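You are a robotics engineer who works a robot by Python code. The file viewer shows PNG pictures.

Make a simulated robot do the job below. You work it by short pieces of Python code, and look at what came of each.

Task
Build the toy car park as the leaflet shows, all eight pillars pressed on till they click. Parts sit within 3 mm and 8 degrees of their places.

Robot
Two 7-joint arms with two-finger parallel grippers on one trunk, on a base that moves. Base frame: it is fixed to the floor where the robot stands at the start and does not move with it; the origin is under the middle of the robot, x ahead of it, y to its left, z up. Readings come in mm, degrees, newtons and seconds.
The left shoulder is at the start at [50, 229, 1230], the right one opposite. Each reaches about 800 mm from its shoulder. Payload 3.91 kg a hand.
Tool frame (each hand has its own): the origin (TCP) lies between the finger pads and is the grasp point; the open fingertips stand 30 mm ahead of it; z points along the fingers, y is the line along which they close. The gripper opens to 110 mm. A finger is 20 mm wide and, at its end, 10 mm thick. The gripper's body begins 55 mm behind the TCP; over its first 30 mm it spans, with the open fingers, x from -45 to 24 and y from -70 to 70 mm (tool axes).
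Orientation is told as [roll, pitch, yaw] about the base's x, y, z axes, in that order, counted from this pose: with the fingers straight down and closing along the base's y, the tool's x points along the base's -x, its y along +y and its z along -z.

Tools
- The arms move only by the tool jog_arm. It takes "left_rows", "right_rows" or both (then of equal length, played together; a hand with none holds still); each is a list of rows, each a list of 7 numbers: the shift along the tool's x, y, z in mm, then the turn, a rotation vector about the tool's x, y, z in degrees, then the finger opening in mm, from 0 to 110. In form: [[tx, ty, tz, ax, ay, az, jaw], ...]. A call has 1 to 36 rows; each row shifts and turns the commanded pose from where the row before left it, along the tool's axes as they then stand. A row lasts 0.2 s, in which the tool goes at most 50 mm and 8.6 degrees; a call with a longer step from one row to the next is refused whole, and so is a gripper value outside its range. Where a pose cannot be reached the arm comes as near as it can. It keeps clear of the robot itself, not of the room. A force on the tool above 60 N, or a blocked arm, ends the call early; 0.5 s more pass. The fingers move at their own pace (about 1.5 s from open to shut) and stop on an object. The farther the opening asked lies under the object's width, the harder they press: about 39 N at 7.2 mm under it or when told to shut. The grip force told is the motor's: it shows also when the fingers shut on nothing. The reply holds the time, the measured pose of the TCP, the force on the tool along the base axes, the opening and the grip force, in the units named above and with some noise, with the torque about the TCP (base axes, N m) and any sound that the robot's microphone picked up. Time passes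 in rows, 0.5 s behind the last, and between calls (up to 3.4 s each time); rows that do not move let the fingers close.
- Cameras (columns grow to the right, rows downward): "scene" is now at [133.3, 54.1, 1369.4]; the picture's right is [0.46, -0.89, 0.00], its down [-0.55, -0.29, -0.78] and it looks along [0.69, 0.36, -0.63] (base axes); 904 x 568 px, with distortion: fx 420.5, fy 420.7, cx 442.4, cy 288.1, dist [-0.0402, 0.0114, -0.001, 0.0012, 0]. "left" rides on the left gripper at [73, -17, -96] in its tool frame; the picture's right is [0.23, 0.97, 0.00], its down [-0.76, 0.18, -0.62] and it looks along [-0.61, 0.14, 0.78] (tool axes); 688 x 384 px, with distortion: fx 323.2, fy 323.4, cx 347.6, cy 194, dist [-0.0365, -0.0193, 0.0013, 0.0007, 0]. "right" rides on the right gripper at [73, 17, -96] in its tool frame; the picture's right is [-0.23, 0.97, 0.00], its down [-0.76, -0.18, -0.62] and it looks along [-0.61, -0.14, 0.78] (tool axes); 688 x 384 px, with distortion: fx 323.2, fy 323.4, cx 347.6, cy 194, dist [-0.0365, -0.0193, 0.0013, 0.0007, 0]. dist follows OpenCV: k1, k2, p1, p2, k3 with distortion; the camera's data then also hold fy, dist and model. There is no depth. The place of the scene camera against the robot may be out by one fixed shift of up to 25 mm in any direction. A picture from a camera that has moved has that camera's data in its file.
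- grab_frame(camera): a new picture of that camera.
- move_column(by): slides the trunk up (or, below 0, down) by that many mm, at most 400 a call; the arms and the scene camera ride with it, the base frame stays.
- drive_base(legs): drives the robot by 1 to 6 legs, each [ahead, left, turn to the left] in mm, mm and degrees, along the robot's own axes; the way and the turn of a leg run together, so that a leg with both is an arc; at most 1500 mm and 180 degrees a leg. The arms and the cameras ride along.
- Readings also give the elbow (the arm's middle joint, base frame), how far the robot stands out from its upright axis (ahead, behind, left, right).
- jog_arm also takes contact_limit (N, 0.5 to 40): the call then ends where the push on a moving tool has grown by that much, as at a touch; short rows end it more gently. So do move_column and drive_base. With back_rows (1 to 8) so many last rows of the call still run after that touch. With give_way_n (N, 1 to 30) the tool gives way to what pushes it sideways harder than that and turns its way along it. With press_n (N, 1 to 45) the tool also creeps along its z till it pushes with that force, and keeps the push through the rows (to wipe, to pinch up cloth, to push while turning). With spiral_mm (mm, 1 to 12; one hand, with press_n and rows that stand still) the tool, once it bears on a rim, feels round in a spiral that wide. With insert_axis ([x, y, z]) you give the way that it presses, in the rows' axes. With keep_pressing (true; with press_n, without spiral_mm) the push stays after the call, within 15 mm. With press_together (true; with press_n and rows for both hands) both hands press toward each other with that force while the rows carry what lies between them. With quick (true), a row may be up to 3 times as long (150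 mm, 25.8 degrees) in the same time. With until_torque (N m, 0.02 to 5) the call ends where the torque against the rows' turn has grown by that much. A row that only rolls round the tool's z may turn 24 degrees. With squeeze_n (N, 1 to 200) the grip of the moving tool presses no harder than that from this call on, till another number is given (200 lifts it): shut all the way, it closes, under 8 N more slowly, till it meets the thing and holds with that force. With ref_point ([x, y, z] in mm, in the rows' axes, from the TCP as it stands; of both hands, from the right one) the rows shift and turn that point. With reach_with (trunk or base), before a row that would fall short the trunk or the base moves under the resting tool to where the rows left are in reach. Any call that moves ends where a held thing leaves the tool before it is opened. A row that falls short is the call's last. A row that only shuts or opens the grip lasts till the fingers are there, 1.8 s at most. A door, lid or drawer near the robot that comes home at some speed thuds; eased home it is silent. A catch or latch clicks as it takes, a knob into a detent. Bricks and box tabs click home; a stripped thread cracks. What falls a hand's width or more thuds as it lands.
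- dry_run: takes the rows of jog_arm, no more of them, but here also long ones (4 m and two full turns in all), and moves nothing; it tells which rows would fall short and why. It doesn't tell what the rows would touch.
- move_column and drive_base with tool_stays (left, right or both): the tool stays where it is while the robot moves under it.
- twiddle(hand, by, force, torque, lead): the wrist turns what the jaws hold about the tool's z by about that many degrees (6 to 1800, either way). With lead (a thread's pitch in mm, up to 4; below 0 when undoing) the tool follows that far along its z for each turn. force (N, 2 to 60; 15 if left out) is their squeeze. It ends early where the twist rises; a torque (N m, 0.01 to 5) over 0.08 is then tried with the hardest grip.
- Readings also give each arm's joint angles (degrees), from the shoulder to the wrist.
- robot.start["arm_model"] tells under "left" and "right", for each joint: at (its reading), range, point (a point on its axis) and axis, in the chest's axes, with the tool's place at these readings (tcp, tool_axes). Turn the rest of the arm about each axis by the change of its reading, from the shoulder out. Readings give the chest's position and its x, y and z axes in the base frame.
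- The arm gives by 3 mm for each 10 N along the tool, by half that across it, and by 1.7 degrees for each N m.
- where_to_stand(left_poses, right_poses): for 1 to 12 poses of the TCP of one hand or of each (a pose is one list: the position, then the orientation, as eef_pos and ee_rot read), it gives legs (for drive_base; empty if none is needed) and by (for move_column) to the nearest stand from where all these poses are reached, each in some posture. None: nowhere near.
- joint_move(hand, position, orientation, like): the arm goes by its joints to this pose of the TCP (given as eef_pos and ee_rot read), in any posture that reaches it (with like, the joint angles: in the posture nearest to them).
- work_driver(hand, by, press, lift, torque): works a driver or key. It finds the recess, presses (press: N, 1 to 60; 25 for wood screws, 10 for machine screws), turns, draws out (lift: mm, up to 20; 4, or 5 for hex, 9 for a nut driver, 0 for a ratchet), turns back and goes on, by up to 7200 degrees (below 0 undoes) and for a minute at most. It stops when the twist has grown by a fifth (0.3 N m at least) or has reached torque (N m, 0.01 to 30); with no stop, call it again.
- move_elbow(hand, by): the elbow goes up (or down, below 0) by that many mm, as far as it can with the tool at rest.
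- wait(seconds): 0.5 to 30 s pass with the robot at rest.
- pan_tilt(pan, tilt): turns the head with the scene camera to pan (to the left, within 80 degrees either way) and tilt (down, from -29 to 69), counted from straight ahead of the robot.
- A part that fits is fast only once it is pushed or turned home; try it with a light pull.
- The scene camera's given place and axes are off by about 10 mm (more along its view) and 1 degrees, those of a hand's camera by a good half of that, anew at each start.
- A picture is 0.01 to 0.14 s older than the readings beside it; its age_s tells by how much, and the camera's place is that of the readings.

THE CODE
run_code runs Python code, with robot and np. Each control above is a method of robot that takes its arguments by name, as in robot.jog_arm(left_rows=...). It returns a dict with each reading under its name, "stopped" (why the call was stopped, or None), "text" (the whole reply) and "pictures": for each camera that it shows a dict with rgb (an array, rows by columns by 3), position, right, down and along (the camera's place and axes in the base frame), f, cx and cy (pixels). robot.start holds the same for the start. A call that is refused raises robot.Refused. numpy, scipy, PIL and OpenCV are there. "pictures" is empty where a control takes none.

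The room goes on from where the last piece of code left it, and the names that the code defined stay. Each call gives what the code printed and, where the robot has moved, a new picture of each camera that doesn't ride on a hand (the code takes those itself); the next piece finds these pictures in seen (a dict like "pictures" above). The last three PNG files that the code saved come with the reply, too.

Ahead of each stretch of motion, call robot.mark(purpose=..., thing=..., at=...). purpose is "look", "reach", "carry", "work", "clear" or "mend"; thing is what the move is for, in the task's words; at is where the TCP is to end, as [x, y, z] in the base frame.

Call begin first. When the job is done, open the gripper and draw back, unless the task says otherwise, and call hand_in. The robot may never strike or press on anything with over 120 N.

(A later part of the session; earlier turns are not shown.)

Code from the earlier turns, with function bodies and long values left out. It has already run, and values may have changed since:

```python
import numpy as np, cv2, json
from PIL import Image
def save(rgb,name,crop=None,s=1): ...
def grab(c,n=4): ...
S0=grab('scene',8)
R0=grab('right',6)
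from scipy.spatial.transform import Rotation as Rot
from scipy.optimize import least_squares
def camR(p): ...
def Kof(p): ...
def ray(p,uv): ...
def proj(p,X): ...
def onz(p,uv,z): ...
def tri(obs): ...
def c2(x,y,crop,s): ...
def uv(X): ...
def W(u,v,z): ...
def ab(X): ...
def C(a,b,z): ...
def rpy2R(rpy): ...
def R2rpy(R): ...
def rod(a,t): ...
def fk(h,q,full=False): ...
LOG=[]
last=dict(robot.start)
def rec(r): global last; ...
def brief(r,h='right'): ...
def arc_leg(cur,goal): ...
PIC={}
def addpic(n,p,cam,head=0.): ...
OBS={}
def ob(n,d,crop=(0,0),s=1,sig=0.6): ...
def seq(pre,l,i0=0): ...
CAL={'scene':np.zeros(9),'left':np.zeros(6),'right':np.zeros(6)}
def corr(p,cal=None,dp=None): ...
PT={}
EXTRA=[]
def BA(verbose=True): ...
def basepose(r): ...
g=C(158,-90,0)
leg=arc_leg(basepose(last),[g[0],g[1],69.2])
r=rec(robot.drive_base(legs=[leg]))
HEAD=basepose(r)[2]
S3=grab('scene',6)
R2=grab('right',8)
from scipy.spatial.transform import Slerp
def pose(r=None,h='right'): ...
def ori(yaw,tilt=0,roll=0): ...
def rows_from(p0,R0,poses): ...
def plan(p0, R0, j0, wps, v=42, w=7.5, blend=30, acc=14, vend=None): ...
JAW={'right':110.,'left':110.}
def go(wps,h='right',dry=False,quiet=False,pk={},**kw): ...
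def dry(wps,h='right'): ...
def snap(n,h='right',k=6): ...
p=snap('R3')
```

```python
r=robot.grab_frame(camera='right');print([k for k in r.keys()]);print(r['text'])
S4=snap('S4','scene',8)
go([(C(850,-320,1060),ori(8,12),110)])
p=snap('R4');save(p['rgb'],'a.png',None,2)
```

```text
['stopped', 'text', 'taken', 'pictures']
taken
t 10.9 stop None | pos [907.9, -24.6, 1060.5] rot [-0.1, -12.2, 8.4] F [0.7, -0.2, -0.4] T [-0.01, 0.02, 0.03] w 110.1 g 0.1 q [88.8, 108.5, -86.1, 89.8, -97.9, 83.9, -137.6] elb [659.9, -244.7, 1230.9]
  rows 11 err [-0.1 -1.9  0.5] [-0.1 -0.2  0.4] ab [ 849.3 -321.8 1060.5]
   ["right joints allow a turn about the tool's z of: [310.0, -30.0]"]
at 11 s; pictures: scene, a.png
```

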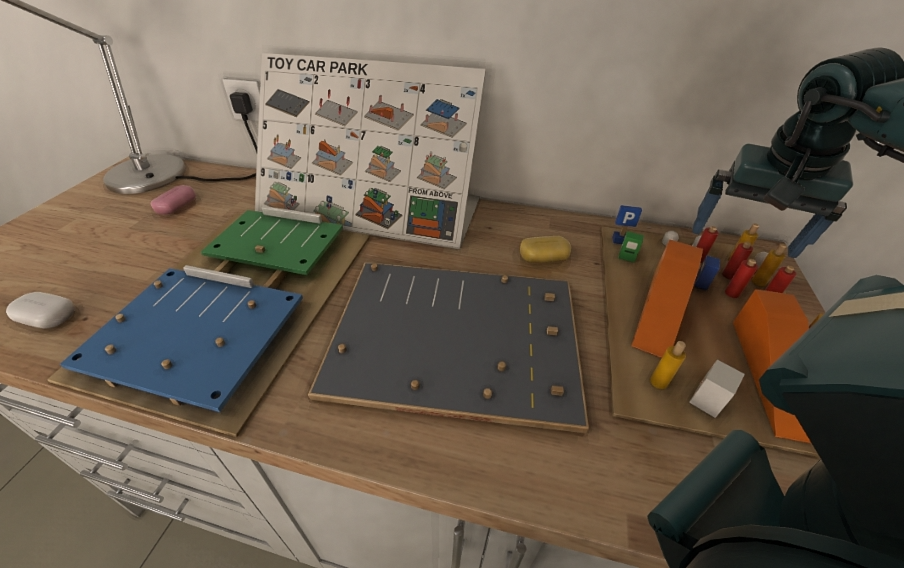

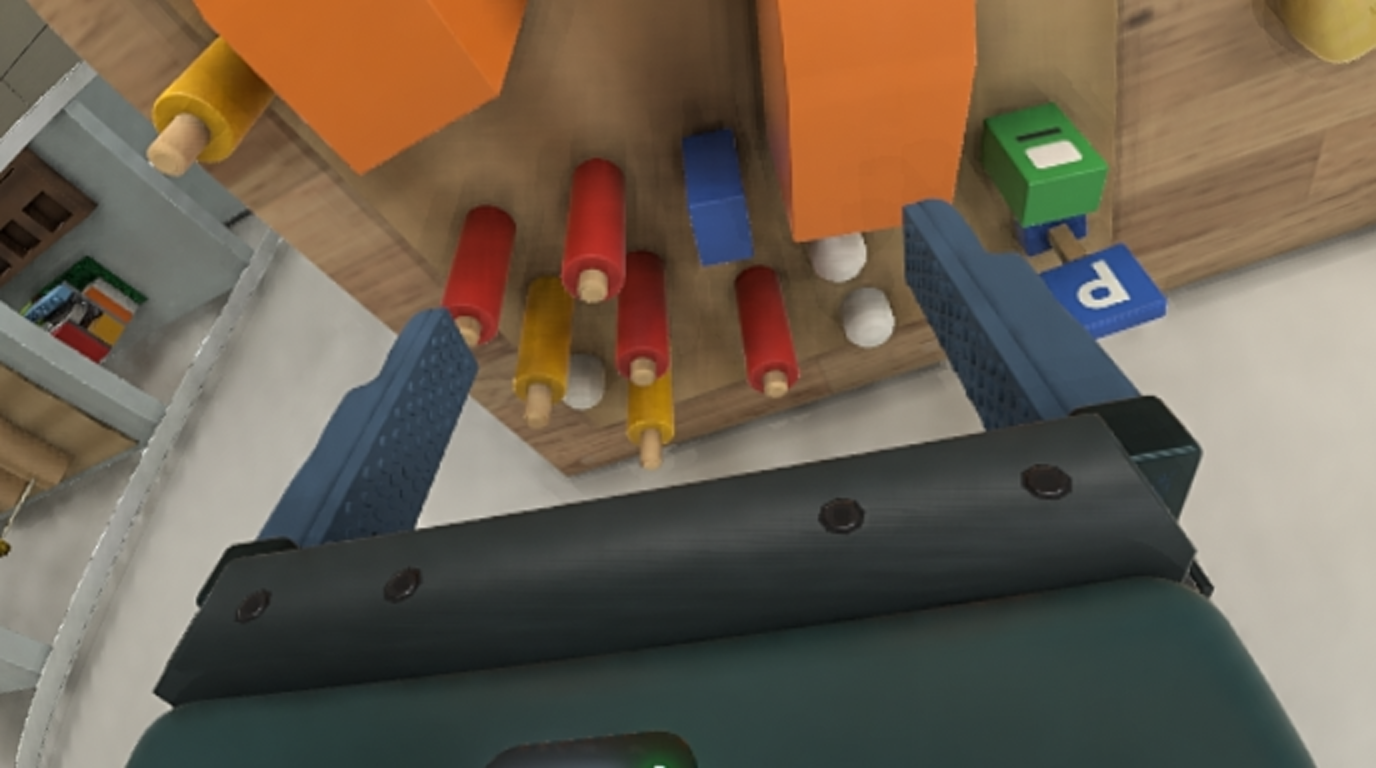

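```python
def ortho(p,c,ex,ey,hx,hy,res=0.25):
    gx,gy=np.meshgrid(np.arange(-hx,hx+1e-6,res),np.arange(-hy,hy+1e-6,res))
    X=c+gx[...,None]*ex+gy[...,None]*ey; uvv=proj(p,X.reshape(-1,3)).reshape(*gx.shape,2).astype(np.float32)
    ok=(uvv[...,0]>0)&(uvv[...,1]>0)&(uvv[...,0]<p['rgb'].shape[1]-1)&(uvv[...,1]<p['rgb'].shape[0]-1)
    return cv2.remap(p['rgb'],uvv[...,0],uvv[...,1],cv2.INTER_CUBIC),X,ok
from scipy import ndimage as ndi
PU=PT['d5']-PT['d0'];PU[2]=0;PU/=np.linalg.norm(PU);PV=np.cross([0,0,1],PU)
def refine(n,k):
    p=corr(PIC[n]);c=PT[k]
    if (c-p['position'])@p['along']<30: return None
    hx,hy={'d':(19,8),'w':(38,9),'b':(11,11),'g':(11,11)}[k[0]]
    for it in range(2):
        im,X,ok=ortho(p,c,PU,PV,hx,hy)
        if ok.mean()<.98: return None
        im=im.astype(float)
        s=im[...,0]+im[...,1]-2*im[...,2]*0 if k[0] in 'dw' else -im[...,1]
        bd=np.concatenate([s[0],s[-1],s[:,0],s[:,-1]]);bg=np.median(bd);top=np.percentile(s,99)
        if top-bg<25: return None
        lab,nl=ndi.label(s>bg+.35*(top-bg))
        if nl==0: return None
        sz=ndi.sum(np.ones_like(s),lab,range(1,nl+1));m=lab==np.argmax(sz)+1
        if it==1 and (m[0].any() or m[-1].any() or m[:,0].any() or m[:,-1].any()): return None
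        XX=X[m];ext=np.ptp(XX@PU),np.ptp(XX@PV)
        w=np.clip((s-bg)/(top-bg),0,.6)*ndi.binary_dilation(m,iterations=2)
        c=(X*w[...,None]).sum((0,1))/w.sum()
    rng={'d':(19,26,0,6),'w':(48,60,0,7),'b':(8,16,8,15),'g':(8,16,8,15)}[k[0]]
    if not(rng[0]<ext[0]<rng[1] and rng[2]<ext[1]<rng[3]): return None
    return proj(p,c)[0],ext,c
def autoobs(ns,keys,verbose=False):
    for n in ns:
        got=[]
        for k in keys:
            o=refine(n,k)
            if o is not None:
                OBS[(n,k)]=(*o[0],0.3 if k[0]=='d' else 0.4);got.append((k,np.round(o[1],0).tolist()) if verbose else k)
            elif (n,k) in OBS: OBS[(n,k)]=(*OBS[(n,k)][:2],1.5)
        print(n,got)
KF=[f'd{i}' for i in range(6)]+[f'w{i}' for i in range(4)]+[a+b for a in('bh','gh') for b in('FL','FR','BL','BR')]
ob('R3',dict(Y1=(189,189),R4=(94,529),R1=(175,532),Y2=(133,583)),s=2,sig=.7)
ob('R4',dict(Y4=(167,157),R4=(466,335),R1=(593,290),Y2=(536,417),R2=(643,375),Y3=(651,461),R3=(776,387)),s=2,sig=.7)
ob('R3',dict(d2=(685,99),d3=(699,188),d4=(711,262),d5=(720,326)),s=2)
ob('R2',dict(d1=(160,48),d2=(154,117),d3=(150,180),d4=(148,237),d5=(146,288),w3=(315,323),w0=(491,391),bhFR=(874,225),bhBR=(694,414)),s=2)
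for k in [k for k in OBS if k[1][0]=='c']: del OBS[k]
SD=BA(False)
autoobs(list(PIC),KF,False)
SD=BA()
for k in PT: 
    if k in SD: print(k,PT[k],ab(PT[k]),SD[k])
```

```text
S0 ['d0', 'd1', 'd2', 'd3', 'd4', 'd5', 'bhFL', 'bhFR', 'bhBL', 'bhBR', 'ghFL', 'ghFR', 'ghBL', 'ghBR']
L0 ['d0', 'd1', 'd2', 'd3', 'd4', 'd5', 'bhFR', 'bhBL', 'bhBR', 'ghFL', 'ghBL']
R0 ['d0', 'd1', 'd2']
S1 ['d0', 'd1', 'd2', 'd3', 'd4', 'd5', 'bhFL', 'bhFR', 'bhBL', 'bhBR', 'ghFL', 'ghFR', 'ghBL', 'ghBR']
L1 ['d0', 'd1', 'd2', 'd3', 'd4', 'd5', 'bhFR', 'bhBL', 'bhBR', 'ghFL', 'ghFR', 'ghBL', 'ghBR']
R1 ['d0', 'd1', 'd2', 'd3', 'd4', 'd5', 'w0', 'bhFR', 'bhBR', 'ghFL', 'ghBL']
S2 ['d0', 'd1', 'd2', 'd3', 'd4', 'd5', 'bhBR', 'ghFR', 'ghBR']
S3 ['d0', 'd1', 'd2', 'd3', 'd4', 'd5', 'bhFL', 'bhFR', 'bhBR', 'ghFL', 'ghFR', 'ghBL']
R2 ['d1', 'd2', 'd3', 'd4', 'd5', 'bhFR', 'bhBR']
R3 ['d2', 'd3', 'd4', 'd5', 'ghBR']
S4 ['d0', 'd1', 'd2', 'd3', 'd4', 'd5', 'bhFL', 'bhFR', 'bhBL', 'bhBR', 'ghFL', 'ghFR', 'ghBL', 'ghBR']
R4 []
scene [-0.16 -0.04 -0.69 -0.4   1.31 -7.15  2.59 -2.28  2.29] +- [0.08 0.09 0.08 0.85 4.67 4.06 0.75 0.81 6.52]
left [ 0.39  0.21  0.04  6.99 -4.72  0.76] +- [0.12 0.1  0.1  0.98 2.11 2.7 ]
right [ -0.38   0.65   0.26   6.25   0.95 -12.42] +- [0.11 0.08 0.09 1.05 2.07 2.91]
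L0 16 rms 0.43 dp [-0.06  0.03 -0.06 -0.16 -0.43 -0.13] []
L1 13 rms 0.20 dp [ 0.06  0.02  0.06 -0.22  0.46  0.1 ] []
R0 3 rms 0.24 dp [-0.11  0.03 -0.07 -0.01 -0.6  -0.33] []
R1 18 rms 0.63 dp [ 0.05 -0.01  0.03 -0.23  0.18  0.55] [('Y1', np.float64(1.7))]
R2 9 rms 0.48 dp [ 0.06  0.06  0.05 -0.19  0.45 -0.05] []
R3 9 rms 0.30 dp [ 0.    0.05  0.01 -0.46  0.07 -0.11] []
R4 7 rms 0.30 dp [-0.01 -0.01 -0.02  0.12 -0.24 -0.03] []
S0 25 rms 0.29 dp [ 0.1   0.02  0.09  0.08  0.84 -0.24] []
S1 17 rms 0.29 dp [-0.14 -0.05 -0.13  0.46 -0.69 -0.22] []
S2 17 rms 0.37 dp [ 0.16 -0.03  0.12  0.35  1.12 -0.1 ] []
S3 12 rms 0.18 dp [-0.05 -0.06 -0.02  0.1  -0.53  0.3 ] []
S4 14 rms 0.18 dp [-0.05 -0.06 -0.06  0.18 -0.61  0.26] []
d0 [584.3 127.6 918.4] [593.8 -71.7 918.4] [1.6 0.9 4. ]
d1 [620.2 146.  918.4] [633.7 -66.1 918.4] [1.7 0.9 4. ]
d2 [656.2 164.5 918.4] [673.8 -60.5 918.4] [1.8 1.  4. ]
d3 [692.1 182.9 918.4] [713.7 -54.9 918.4] [1.9 1.  4. ]
d4 [728.1 201.4 918.4] [753.8 -49.3 918.4] [2.1 1.1 4. ]
d5 [764.  219.8 918.4] [793.8 -43.7 918.4] [2.2 1.1 4. ]
w0 [636.8 410.2 918.4] [736.3 178.  918.4] [2.  1.5 4. ]
w1 [657.1 375.1 918.4] [743.9 138.1 918.4] [2.8 2.1 4. ]
w2 [675.5 339.9 918.4] [749.8  98.9 918.4] [2.6 1.8 4. ]
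w3 [694.  303.2 918.4] [755.1  58.1 918.4] [2.6 1.7 4. ]
bhFL [285.3 643.3 934. ] [481.  513.7 934. ] [1.4 2.2 4.1]
bhFR [359.6 440.2 934. ] [484.3 297.4 934. ] [1.2 1.4 4.1]
bhBR [524.6 500.8 934. ] [660.1 300.4 934. ] [1.7 1.7 4.1]
bhBL [450.3 703.5 934. ] [656.7 516.3 934. ] [1.8 2.5 4.1]
ghFL [538.3 708.4 934.3] [741.3 492.  934.3] [2.  2.5 4.1]
ghFR [596.2 551.5 934.4] [744.4 324.8 934.4] [2.  2.  4.1]
ghBR [666.2 577.3 934.4] [819.  326.1 934.4] [2.2 2.1 4.1]
ghBL [608.4 734.2 934.4] [816.1 493.3 934.4] [2.2 2.6 4.1]
Y1 [708.9   3.9 987.9] [ 670.8 -229.5  987.9] [1.8 1.2 3.8]
R1 [955.2 -51.5 978.9] [ 885.2 -362.8  978.9] [2.4 1.5 3.8]
R2 [1002.8  -40.3  978.9] [ 933.7 -367.9  978.9] [2.7 1.5 3.8]
R3 [1018.1   13.6  978.9] [ 966.  -322.   978.9] [2.8 1.5 3.8]
R4 [ 971.1 -101.9  978.9] [ 883.5 -415.6  978.9] [2.5 1.6 3.8]
Y2 [1012.4  -85.4  987.9] [ 928.  -413.6  987.9] [2.6 1.6 3.8]
Y3 [1052.1  -43.3  987.9] [ 979.4 -386.9  987.9] [2.9 1.6 3.8]
Y4 [ 884.2 -153.5  987.9] [ 784.6 -435.8  987.9] [1.9 1.7 3.7]
at 11 s; pictures: none, as the robot has not moved
```

```python
MNT={'right':(np.array([73,17,-96.]),None),'left':(np.array([73,-17,-96.]),None)}
# nominal mount from readings
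for h,ns in [('right',['R3','R4'])]:
    for n in ns:
        t,Rt=PIC[n]['tool']
        with np.printoptions(precision=4): print(Rt.T@(PIC[n]['position']-t),(Rt.T@camR(PIC[n])).T)
t,Rt=pose(robot.start);
with np.printoptions(precision=4): print(Rt.T@(R0['position']-t),(Rt.T@camR(R0)).T)
ps=[robot.grab_frame(camera='right')['pictures']['right'] for i in range(5)]
with np.printoptions(precision=4):
    for p in ps: print(p['position'],p['along'],p['age_s'])
def overlay(p,segs,crop,s,name,col=(0,255,0),pts_=None,gain=1.0):
    im=cv2.resize(np.clip(p['rgb'][crop[1]:crop[3],crop[0]:crop[2]]*gain,0,255).astype(np.uint8),None,fx=s,fy=s,interpolation=cv2.INTER_CUBIC)
    for sg in segs:
        u=(proj(p,np.array(sg))-np.array(crop[:2])+.5)*s-.5
        cv2.polylines(im,[np.round(u*16).astype(np.int32)],False,col,1,cv2.LINE_AA,4)
    if name: Image.fromarray(im).save(name)
    return im
def fingers(t,Rt,w):
    sg=[]
    for s in(-1,1):
        for y in (w/2,w/2+10):
            sg.append([t+Rt@np.array([x,s*y,z]) for x,z in[(10,0),(10,30),(-10,30),(-10,0)]])
    return sg
t,Rt=PIC['R4']['tool'];p=corr(PIC['R4'])
a=overlay(p,fingers(t,Rt,110),(150,130,270,270),6,None,gain=1.5);b=overlay(p,fingers(t,Rt,110),(430,80,550,220),6,None,gain=1.5)
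save(np.hstack([a,b]),'a.png')
t,Rt=PIC['R3']['tool'];p=corr(PIC['R3'])
a=overlay(p,[],(150,130,270,270),6,None,gain=1.5);b=overlay(p,[],(430,80,550,220),6,None,gain=1.5)
save(np.hstack([a,b]),'b.png')
p=corr(S4);u=proj(p,t)[0].astype(int);overlay(p,fingers(t,Rt,110),(u[0]-100,u[1]-60,u[0]+100,u[1]+50),7,'c.png',gain=1.5)
```

```text
[ 71.7968  15.5186 -95.7762] [[-0.2282  0.9736  0.0002]
 [-0.7616 -0.1784 -0.623 ]
 [-0.6065 -0.1423  0.7822]]
[ 73.4983  17.8161 -97.1568] [[-0.2278  0.9737  0.0006]
 [-0.7624 -0.178  -0.6222]
 [-0.6057 -0.1422  0.7829]]
[ 72.1695  17.526  -95.8   ] [[-0.231   0.973  -0.0003]
 [-0.7609 -0.1808 -0.6231]
 [-0.6063 -0.1437  0.7821]]
[ 813.9  -20.3 1139.9] [ 0.7702 -0.0313 -0.6369] 0.093
[ 813.9  -20.3 1139.9] [ 0.7702 -0.0313 -0.6369] 0.093
[ 813.9  -20.3 1139.9] [ 0.7702 -0.0313 -0.6369] 0.093
[ 813.9  -20.3 1139.9] [ 0.7702 -0.0313 -0.6369] 0.093
[ 813.9  -20.3 1139.9] [ 0.7702 -0.0313 -0.6369] 0.093
at 11 s; pictures: a.png, b.png, c.png
```

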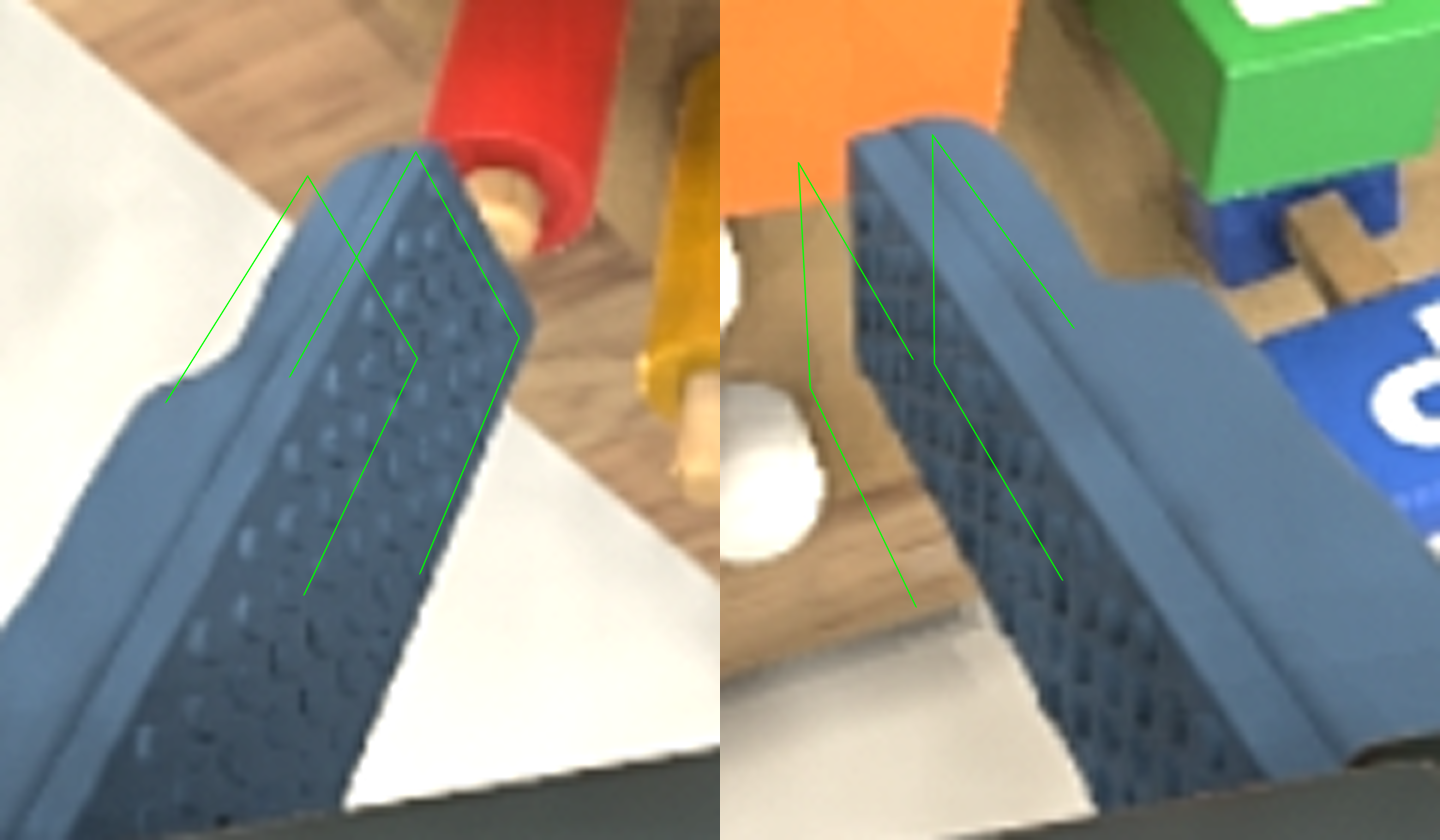

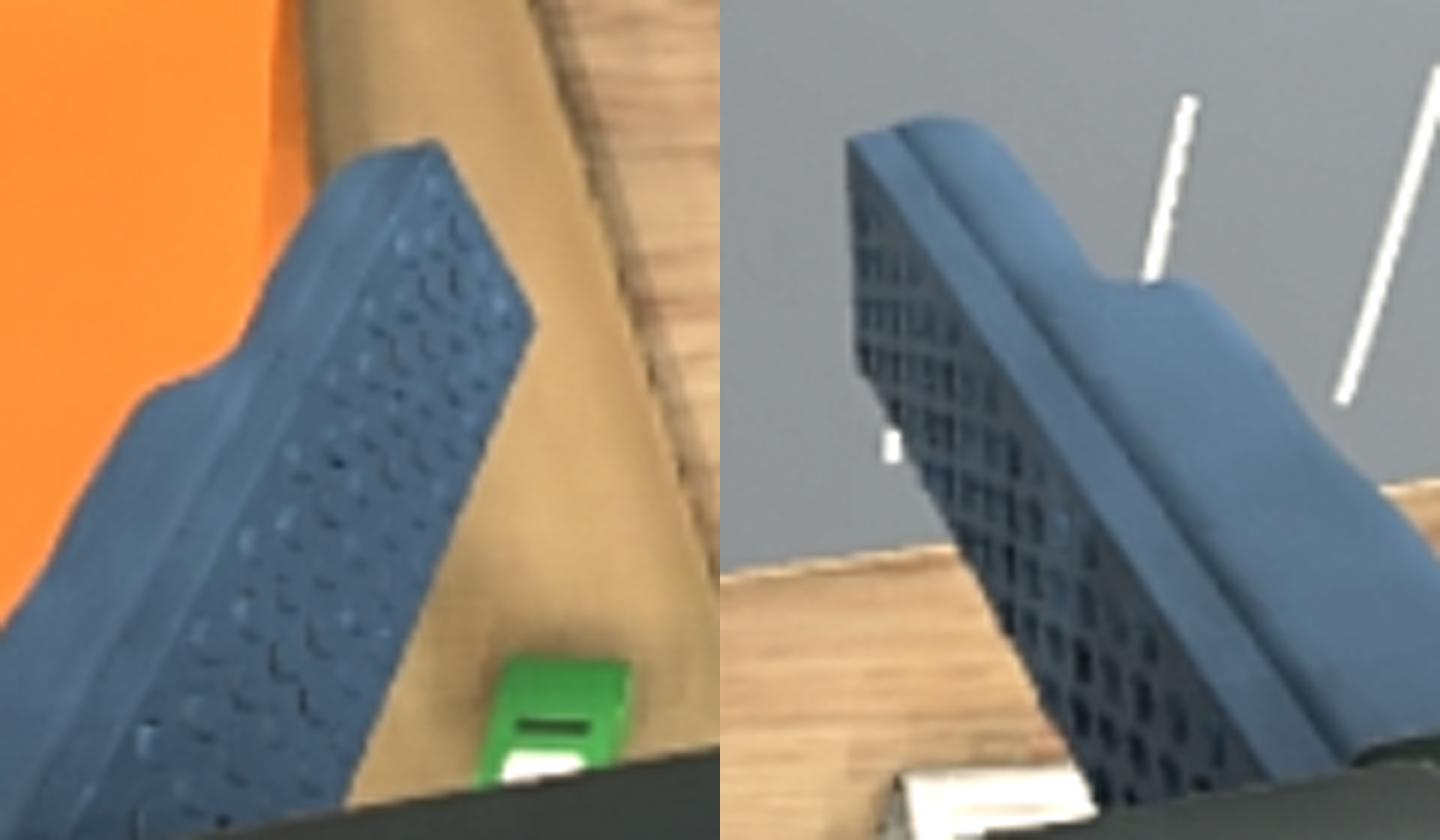

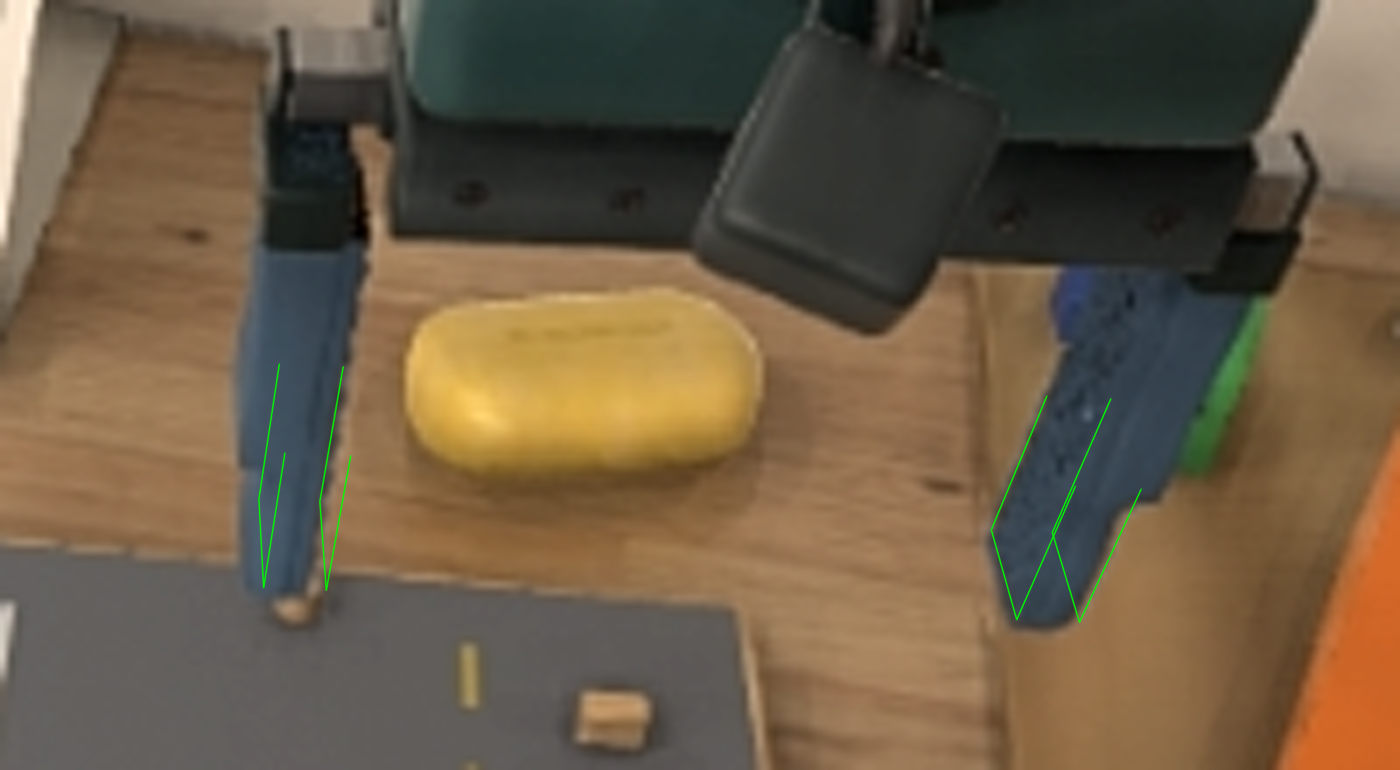

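```python
def nominal_mount(h='right'):
    ps=[p for p in PIC.values() if p['cam']==h and 'tool' in p]
    o=np.mean([p['tool'][1].T@(p['position']-p['tool'][0]) for p in ps],0)
    Rm=Rot.from_matrix(np.array([p['tool'][1].T@camR(p) for p in ps])).mean().as_matrix()
    return o,Rm
PIC['R0']['tool']=pose(robot.start);PIC['R1']['tool']=pose(LOG[0]);PIC['R2']['tool']=pose(LOG[2])
PIC['L0']['tool']=pose(robot.start,'left');PIC['L1']['tool']=pose(LOG[0],'left')
MNT={h:nominal_mount(h) for h in('right','left')}
with np.printoptions(precision=4): print(MNT)
def toolof(p):
    o,Rm=MNT[p['cam']];Rt=camR(p)@Rm.T;return p['position']-Rt@o,Rt
def toolcam(h,cal=None):
    o,Rm=MNT[h];q=dict(PIC['R0' if h=='right' else 'L0']);q['position']=o;q['right'],q['down'],q['along']=Rm.T;q['name']=None
    return corr(q,cal)
FR_=[((10,-55,30),c2(437,141,(150,130),6)),((-10,-55,30),c2(538,324,(150,130),6)),((10,55,30),c2(128,139,(430,80),6)),((-10,55,30),c2(137,372,(430,80),6))]
EXTRA[:]=[lambda cal,X:((proj(toolcam('right',cal),[a for a,b in FR_])-np.array([b for a,b in FR_]))/0.6).ravel()]
SD=BA()
print(EXTRA[0](CAL,None)*.6)
for k in PT: 
    if k in SD: print(k,PT[k],ab(PT[k]),SD[k])
t,Rt=toolof(PIC['R4']);p=corr(PIC['R4'],dp=np.zeros(6))
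a=overlay(p,fingers(t,Rt,110),(150,130,270,270),6,None,gain=1.5);b=overlay(p,fingers(t,Rt,110),(430,80,550,220),6,None,gain=1.5)
save(np.hstack([a,b]),'a.png')
t,Rt=toolof(PIC['R3']);p=corr(S4);u=proj(p,t)[0].astype(int);overlay(p,fingers(t,Rt,110),(u[0]-100,u[1]-60,u[0]+100,u[1]+50),7,'c.png',gain=1.5)
```

```text
{'right': (array([ 72.999 ,  17.0089, -96.1066]), array([[-0.2291, -0.7613, -0.6065],
       [ 0.9734, -0.1792, -0.1428],
       [ 0.    , -0.6231,  0.7821]])), 'left': (array([ 72.5754, -17.5898, -95.311 ]), array([[ 0.2257, -0.7624, -0.6065],
       [ 0.9742,  0.1771,  0.14  ],
       [ 0.0007, -0.6224,  0.7827]]))}
scene [-0.18  0.06 -0.59  0.32  1.07 -6.27  2.05 -2.91  2.31] +- [0.08 0.07 0.06 0.75 4.63 4.   0.72 0.74 6.09]
left [ 0.41  0.12  0.16  6.19 -3.86  2.15] +- [0.12 0.09 0.07 0.85 1.18 0.74]
right [ -0.31   0.58   0.38   4.01   1.99 -10.57] +- [0.1  0.07 0.06 0.25 0.32 0.41]
L0 16 rms 0.43 dp [-0.05  0.03 -0.05 -0.15 -0.38 -0.12] []
L1 13 rms 0.19 dp [ 0.06  0.02  0.05 -0.19  0.4   0.09] []
R0 3 rms 0.20 dp [-0.08  0.03 -0.05 -0.03 -0.44 -0.25] []
R1 18 rms 0.76 dp [ 0.06 -0.01  0.03 -0.37  0.26  0.58] [('Y1', np.float64(2.0)), ('Y4', np.float64(1.9))]
R2 9 rms 0.46 dp [ 0.05  0.08  0.03 -0.43  0.3  -0.02] []
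R3 9 rms 0.31 dp [-0.01  0.05 -0.   -0.3   0.09 -0.23] []
R4 7 rms 0.38 dp [-0.01 -0.02 -0.02  0.21 -0.28 -0.04] []
S0 25 rms 0.31 dp [ 0.1   0.01  0.1   0.14  0.9  -0.26] []
S1 17 rms 0.30 dp [-0.14 -0.06 -0.15  0.45 -0.77 -0.17] []
S2 17 rms 0.44 dp [ 0.16 -0.03  0.13  0.48  1.17 -0.14] []
S3 12 rms 0.19 dp [-0.06 -0.05 -0.02  0.06 -0.58  0.31] []
S4 14 rms 0.19 dp [-0.06 -0.05 -0.06  0.13 -0.67  0.27] []
[-0.2 -0.2  0.4  0.9 -0.2 -0.  -0.2 -0.4]
d0 [587.2 126.2 915.6] [596.1 -73.9 915.6] [0.6 0.4 0.9]
d1 [623.4 144.6 915.6] [636.2 -68.4 915.6] [0.7 0.4 0.9]
d2 [659.5 163.1 915.6] [676.5 -62.9 915.6] [0.7 0.4 0.9]
d3 [695.6 181.5 915.6] [716.6 -57.3 915.6] [0.8 0.4 0.9]
d4 [731.8 200.  915.6] [756.9 -51.8 915.6] [0.9 0.5 0.9]
d5 [768.  218.4 915.6] [797.1 -46.3 915.6] [1.  0.5 0.9]
w0 [640.7 410.1 915.6] [739.9 176.6 915.6] [1.  1.1 0.9]
w1 [661.  374.7 915.6] [747.5 136.5 915.6] [2.2 1.8 0.9]
w2 [679.4 339.4 915.6] [753.2  97.1 915.6] [1.9 1.5 0.9]
w3 [697.8 302.3 915.6] [758.4  56.  915.6] [1.8 1.4 0.9]
bhFL [288.1 645.3 931.3] [484.3 514.7 931.3] [0.7 1.6 1.2]
bhFR [362.2 441.  931.3] [487.  297.4 931.3] [0.5 0.9 1.2]
bhBR [528.1 501.4 931.3] [663.7 299.9 931.3] [0.8 1.1 1.2]
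bhBL [454.  705.4 931.3] [660.7 516.8 931.3] [0.9 1.8 1.2]
ghFL [542.3 709.7 931.9] [745.5 491.9 931.9] [0.9 1.7 1.2]
ghFR [600.  552.  931.9] [748.1 324.  931.9] [1.  1.2 1.2]
ghBR [670.4 577.8 931.9] [823.2 325.2 931.9] [1.1 1.3 1.2]
ghBL [612.8 735.4 931.9] [820.5 493.  931.9] [1.1 1.8 1.2]
Y1 [711.7   1.6 986.1] [ 672.6 -232.5  986.1] [0.9 0.6 1. ]
R1 [957.9 -54.4 977.1] [ 886.8 -366.4  977.1] [1.4 0.7 1.2]
R2 [1005.7  -43.3  977.1] [ 935.5 -371.6  977.1] [1.8 0.7 1.2]
R3 [1021.3   10.9  977.1] [ 968.  -325.6  977.1] [1.9 0.7 1.2]
R4 [ 973.7 -105.   977.1] [ 885.  -419.4  977.1] [1.5 0.8 1.2]
Y2 [1015.4  -88.6  986.1] [ 929.8 -417.6  986.1] [1.7 0.8 1. ]
Y3 [1055.4  -46.4  986.1] [ 981.4 -390.9  986.1] [2.  0.8 1. ]
Y4 [ 886.3 -156.9  986.2] [ 785.4 -439.6  986.2] [0.9 0.9 1. ]
at 11 s; pictures: a.png, c.png
```

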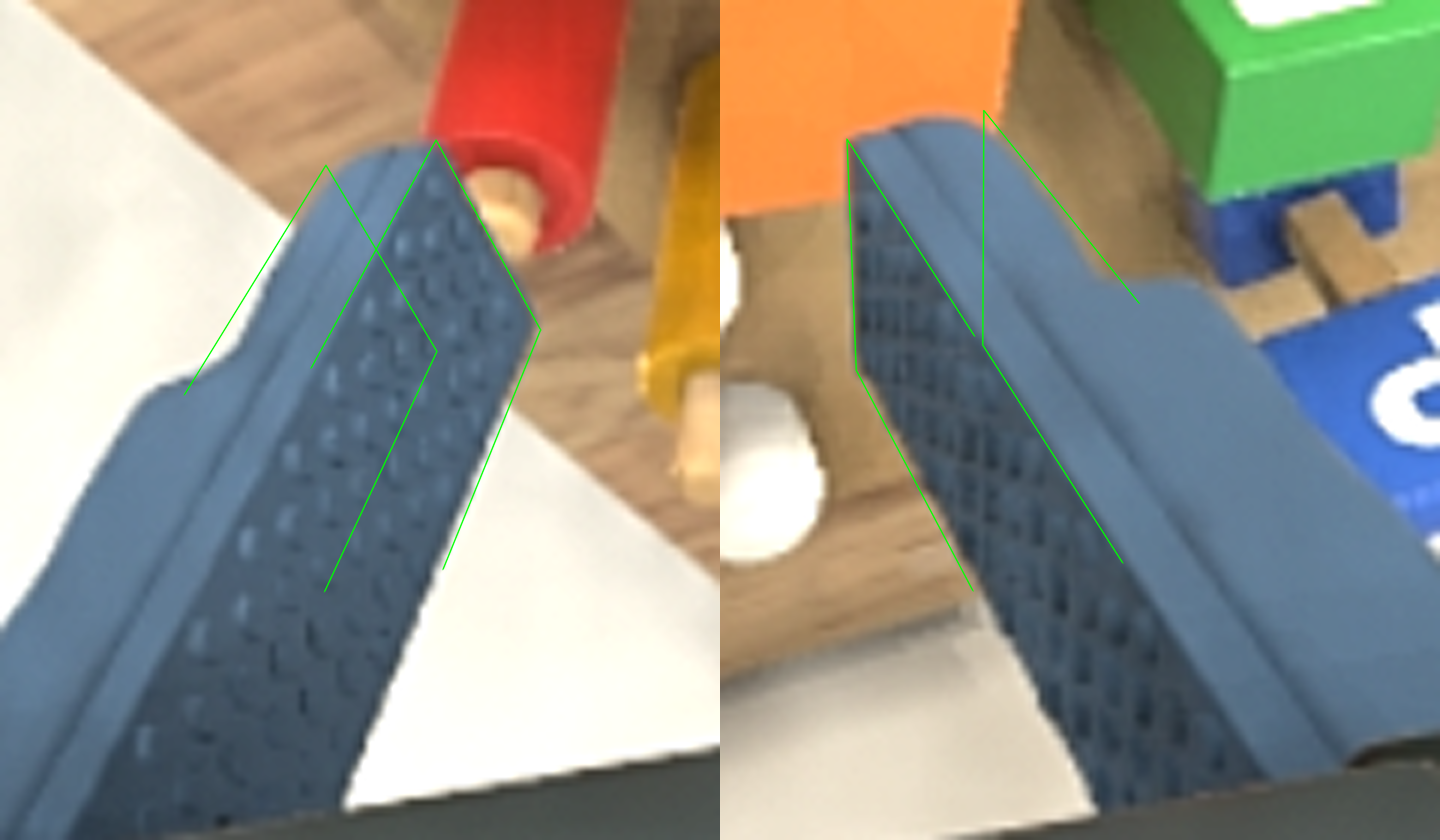

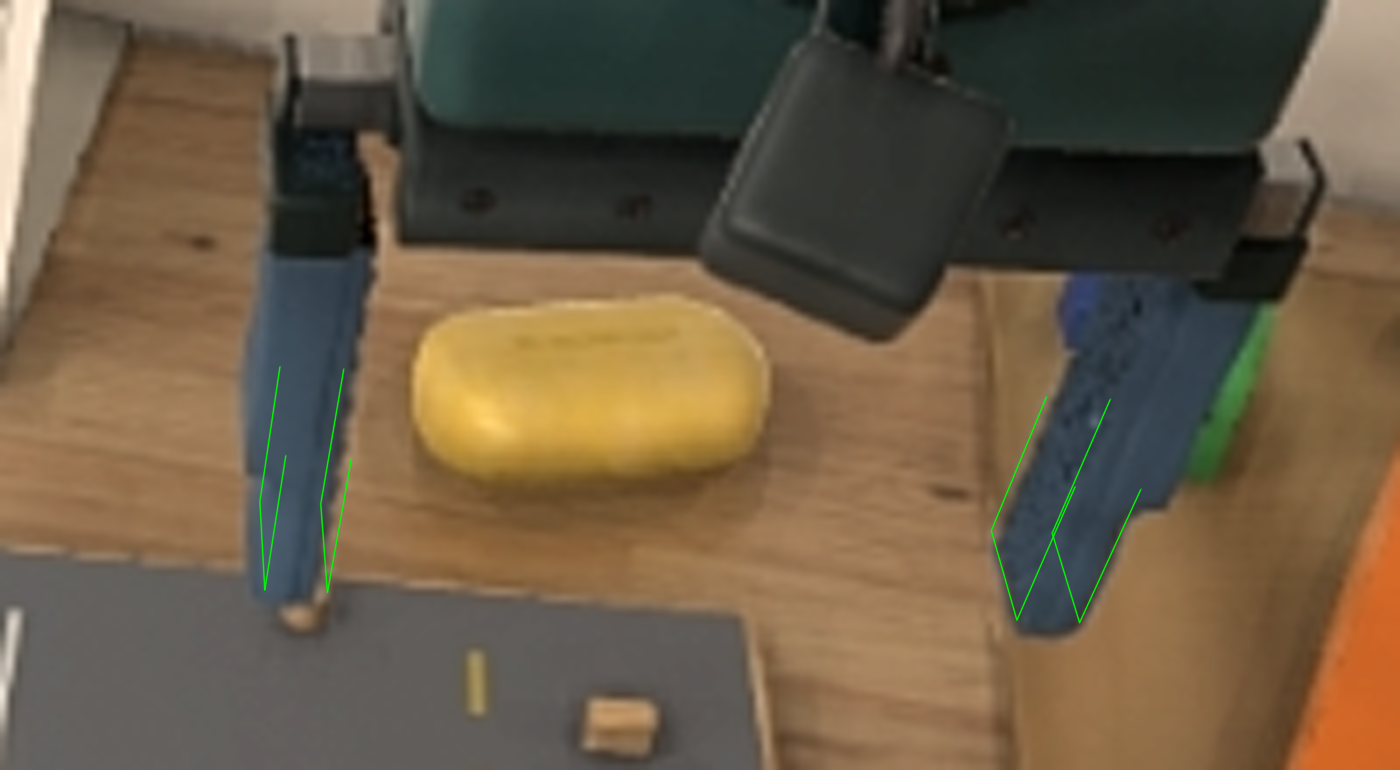

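```python
EZ=np.array([0,0,1.])
def circ(p,c,r,ax=EZ,part='all',n=24):
    v=p['position']-c;v=v-ax*(v@ax);d=np.linalg.norm(v);e1=v/d;e2=np.cross(ax,e1);a0=np.arccos(min(r/d,1))
    a={'all':np.linspace(-np.pi,np.pi,n,endpoint=False),'near':np.linspace(-a0,a0,n//2)*.9,'far':np.pi+np.linspace(-1,1,n//2)*(np.pi-a0)*.9}[part]
    return c+r*(np.cos(a)[:,None]*e1+np.sin(a)[:,None]*e2),-np.sin(a)[:,None]*e1+np.cos(a)[:,None]*e2
def sides(p,c,r,z0,z1,ax=EZ,n=12):
    v=p['position']-c;v=v-ax*(v@ax);d=np.linalg.norm(v);e1=v/d;e2=np.cross(ax,e1);a0=np.arccos(min(r/d,1))
    X=[c+r*(np.cos(a0)*e1+s*np.sin(a0)*e2)+ax*z for s in(-1,1) for z in np.linspace(z0,z1,n)]
    return np.array(X),np.tile(ax,(2*n,1))
def line(a,b,n=10,m=.08):
    a=np.array(a,float);b=np.array(b,float);t=np.linspace(m,1-m,n)[:,None];return a+(b-a)*t,np.tile((b-a)/np.linalg.norm(b-a),(n,1))
def cat(L): return np.vstack([x[0] for x in L]),np.vstack([x[1] for x in L])
def edges(p,X,T,w):
    u=proj(p,X);d=proj(p,X+.2*T)-u;d/=np.linalg.norm(d,axis=1)[:,None]+1e-12;nr=np.stack([-d[:,1],d[:,0]],1)
    s=np.arange(-w-1,w+1.01,.25);im=p['rgb'].astype(np.float32);pr=0
    for o in(-.7,0,.7):
        q=(u[:,None]+s[None,:,None]*nr[:,None]+o*d[:,None]).astype(np.float32);pr=pr+cv2.remap(im,q[...,0],q[...,1],cv2.INTER_CUBIC)/3
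    g=np.linalg.norm(ndi.gaussian_filter1d(pr,2.5,axis=1,order=1),axis=2)*4
    pk=np.zeros_like(g,bool);pk[:,1:-1]=(g[:,1:-1]>g[:,:-2])&(g[:,1:-1]>=g[:,2:]);pk[:,np.abs(s)>w]=False
    sc=np.where(pk,g*np.exp(-.5*(s/(w*.7))**2),0);i=np.clip(sc.argmax(1),1,len(s)-2);k=np.arange(len(u))
    a,b,c=g[k,i-1],g[k,i],g[k,i+1];off=s[i]+.25*np.clip(.5*(a-c)/(a-2*b+c-1e-9),-1,1)
    Hh,Ww=im.shape[:2];ok=(sc.max(1)>0)&(b>4)&(u[:,0]>3)&(u[:,1]>3)&(u[:,0]<Ww-4)&(u[:,1]<Hh-4)&((X-p['position'])@p['along']>20)
    if p.get('mask') is not None:
        ui=np.clip(np.round(u).astype(int),0,[Ww-1,Hh-1]);ok&=~p['mask'][ui[:,1],ui[:,0]]
    return u+off[:,None]*nr,nr,ok*np.minimum(b/15,1)
def fit(model,x0,pics,ws=(4,3,2,1.5,1.5),prior=None,verbose=True):
    x=np.array(x0,float);x0=x.copy()
    for w in ws:
        E=[edges(p,*model(x,p),w) for p in pics]
        def f(x):
            r=[((proj(p,model(x,p)[0])-e[0])*e[1]).sum(1)*e[2]/.4 for p,e in zip(pics,E)]
            r=np.concatenate(r);c=max(1.,w*.7);r=np.sign(r)*c*np.sqrt(np.log1p((r/c)**2))
            return np.concatenate([r,(x-x0)/np.array(prior if prior is not None else np.full(len(x),30.))])
        s=least_squares(f,x,diff_step=None,x_scale=1.0);x=s.x
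    sd=np.sqrt(np.diag(np.linalg.inv(s.jac.T@s.jac)))
    if verbose:
        st=[]
        for p,e in zip(pics,E):
            r=((proj(p,model(x,p)[0])-e[0])*e[1]).sum(1)[e[2]>0];st.append((p.get('name'),int((np.abs(r)<.7).sum()),len(e[2])))
        with np.printoptions(precision=2): print(x,'+-',sd,st)
    return x
def showfit(items,name,s=6,pad=12,gain=1.2,W=1500):
    tiles=[]
    for p,X in items:
        u=proj(p,X);Hh,Ww=p['rgb'].shape[:2];lo=np.clip(np.floor(u.min(0))-pad,0,[Ww-8,Hh-8]).astype(int);hi=np.clip(np.ceil(u.max(0))+pad,8,[Ww,Hh]).astype(int)
        im=cv2.resize(np.clip(p['rgb'][lo[1]:hi[1],lo[0]:hi[0]]*gain,0,255).astype(np.uint8),None,fx=s,fy=s,interpolation=cv2.INTER_CUBIC)
        for q in (u-lo+.5)*s-.5: cv2.circle(im,tuple(np.round(q*16).astype(int).tolist()),24,(0,255,0),-1,cv2.LINE_AA,4)
        cv2.putText(im,f"{p.get('name')} {lo[0]},{lo[1]}",(2,14),0,.5,(255,255,0),1);tiles.append(im)
    rows=[[]]
    for t in tiles:
        if rows[-1] and sum(x.shape[1]+4 for x in rows[-1])+t.shape[1]>W: rows.append([])
        rows[-1].append(t)
    Wm=max(sum(x.shape[1]+4 for x in r) for r in rows);out=[]
    for r in rows:
        c=np.zeros((max(x.shape[0] for x in r)+4,Wm,3),np.uint8);o=0
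        for x in r: c[:x.shape[0],o:o+x.shape[1]]=x;o+=x.shape[1]+4
        out.append(c)
    Image.fromarray(np.vstack(out)).save(name)
def pillar(p,b,r,hb,rp,hp,ax=EZ):
    return cat([sides(p,b,r,3,hb-3,ax),circ(p,b,r,ax,'near'),circ(p,b+ax*hb,r,ax,'all'),circ(p,b+ax*hb,rp,ax,'near',14),circ(p,b+ax*(hb+hp),rp,ax,'far',14)])
def cp(n): return corr(PIC[n])
m=lambda x,p:pillar(p,x[:3],*x[3:])
items=[]
for k,ns,hp in [('R1',['R4','R3','R1'],6),('Y1',['R3','R1','S4','S2'],16)]:
    ps=[cp(n) for n in ns];x=fit(m,[*PT[k][:2],907,10.5,64,5,hp],ps);items+=[(p,m(x,p)[0]) for p in ps]
showfit(items,'a.png')
```

```text
[955.95 -53.75 913.63  10.97  59.52   4.18   7.85] +- [0.21 0.09 0.25 0.05 0.21 0.15 0.28] [('R4', 58, 74), ('R3', 50, 74), ('R1', 63, 74)]
[712.93   0.8  908.6   11.07  61.07   4.43  15.67] +- [0.13 0.07 0.25 0.04 0.21 0.13 0.3 ] [('R3', 56, 74), ('R1', 61, 74), ('S4', 66, 74), ('S2', 61, 74)]
at 11 s; pictures: a.png
```

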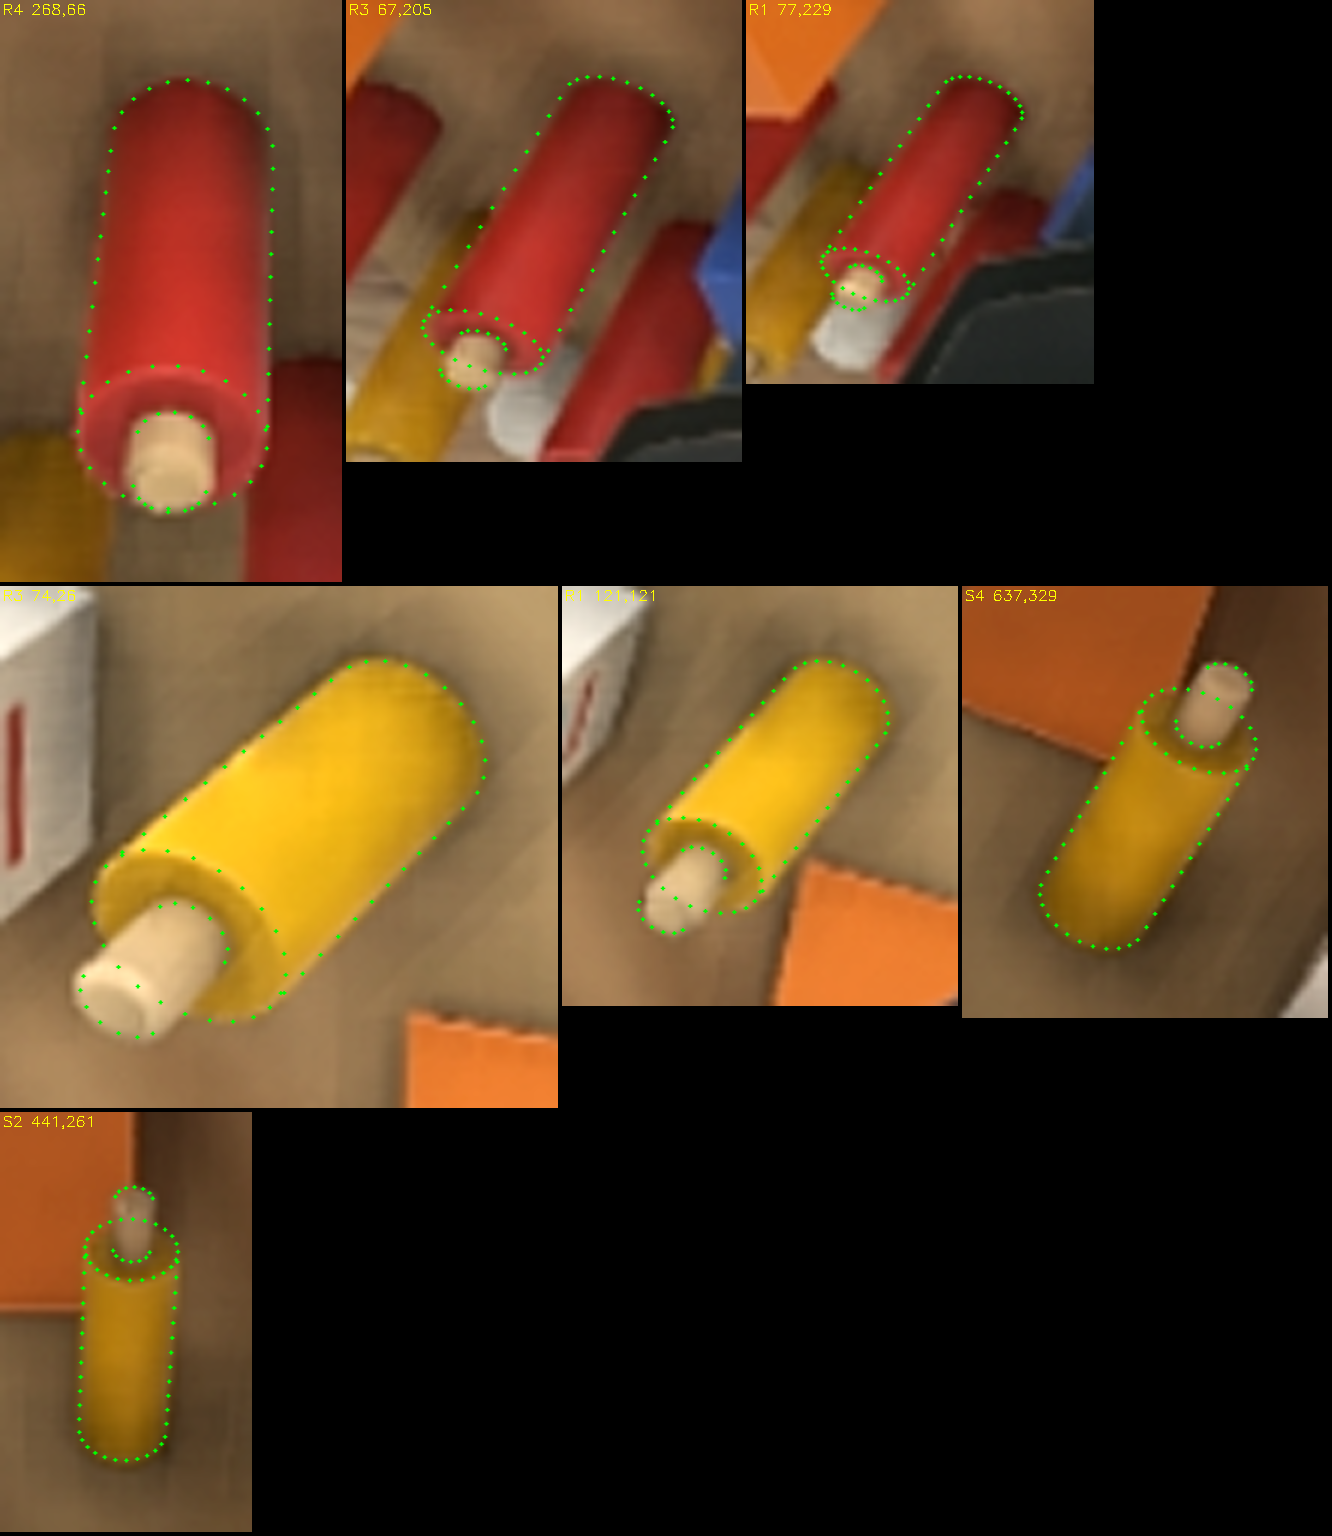

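```python
p4=cp('R4')
print('blue',tri([(p4,c2(746,200,(0,0),2)),(cp('S2'),c2(606,340,(316,123),4))]),tri([(p4,c2(694,207,(0,0),2)),(cp('S2'),c2(651,340,(316,123),4))]))
print([onz(p4,c2(*a,(0,0),2),910) for a in[(683,138),(732,129)]],[onz(p4,c2(*a,(0,0),2),952) for a in[(694,207),(746,200),(754,259),(703,265)]])
TILT=20
def tcp_for(pt,R,off): return np.array(pt,float)-R@np.array(off,float)
Rg=ori(8,TILT);g=tcp_for([957,-54,956],Rg,[0,0,15]);print(g)
go([(g+[-8,0,52],Rg,36)])
p=snap('R5');save(p['rgb'],'a.png',None,2)
```

```text
blue (array([942.4,   2. , 955.3]), [np.float64(0.19106496120561872), np.float64(0.19106496120558675)]) (array([942.3, -17.6, 956.6]), [np.float64(1.3952788603231883), np.float64(1.3952788603232025)])
[array([942.2, -18. , 910. ]), array([940.4,   1.6, 910. ])] [array([945.6, -16.2, 952. ]), array([944.7,   2.5, 952. ]), array([972.1,   5.2, 952. ]), array([972.6, -14.8, 952. ])]
[951.9 -54.7 970.1]
t 12.1 stop None | pos [943.8, -55.8, 1022.6] rot [0.1, -19.9, 7.9] F [-1.1, 0.4, 0.2] T [0.01, -0.04, 0.0] w 35.4 g 0.0 q [88.5, 111.1, -94.1, 86.6, -101.6, 68.8, -140.4] elb [654.0, -257.5, 1226.4]
  rows 4 err [-0.1 -1.1  0.5] [ 0.1  0.1 -0.1] ab [ 873.  -363.1 1022.6]
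   ["right joints allow a turn about the tool's z of: [310.0, -30.0]"]
at 12 s; pictures: scene, a.png
```

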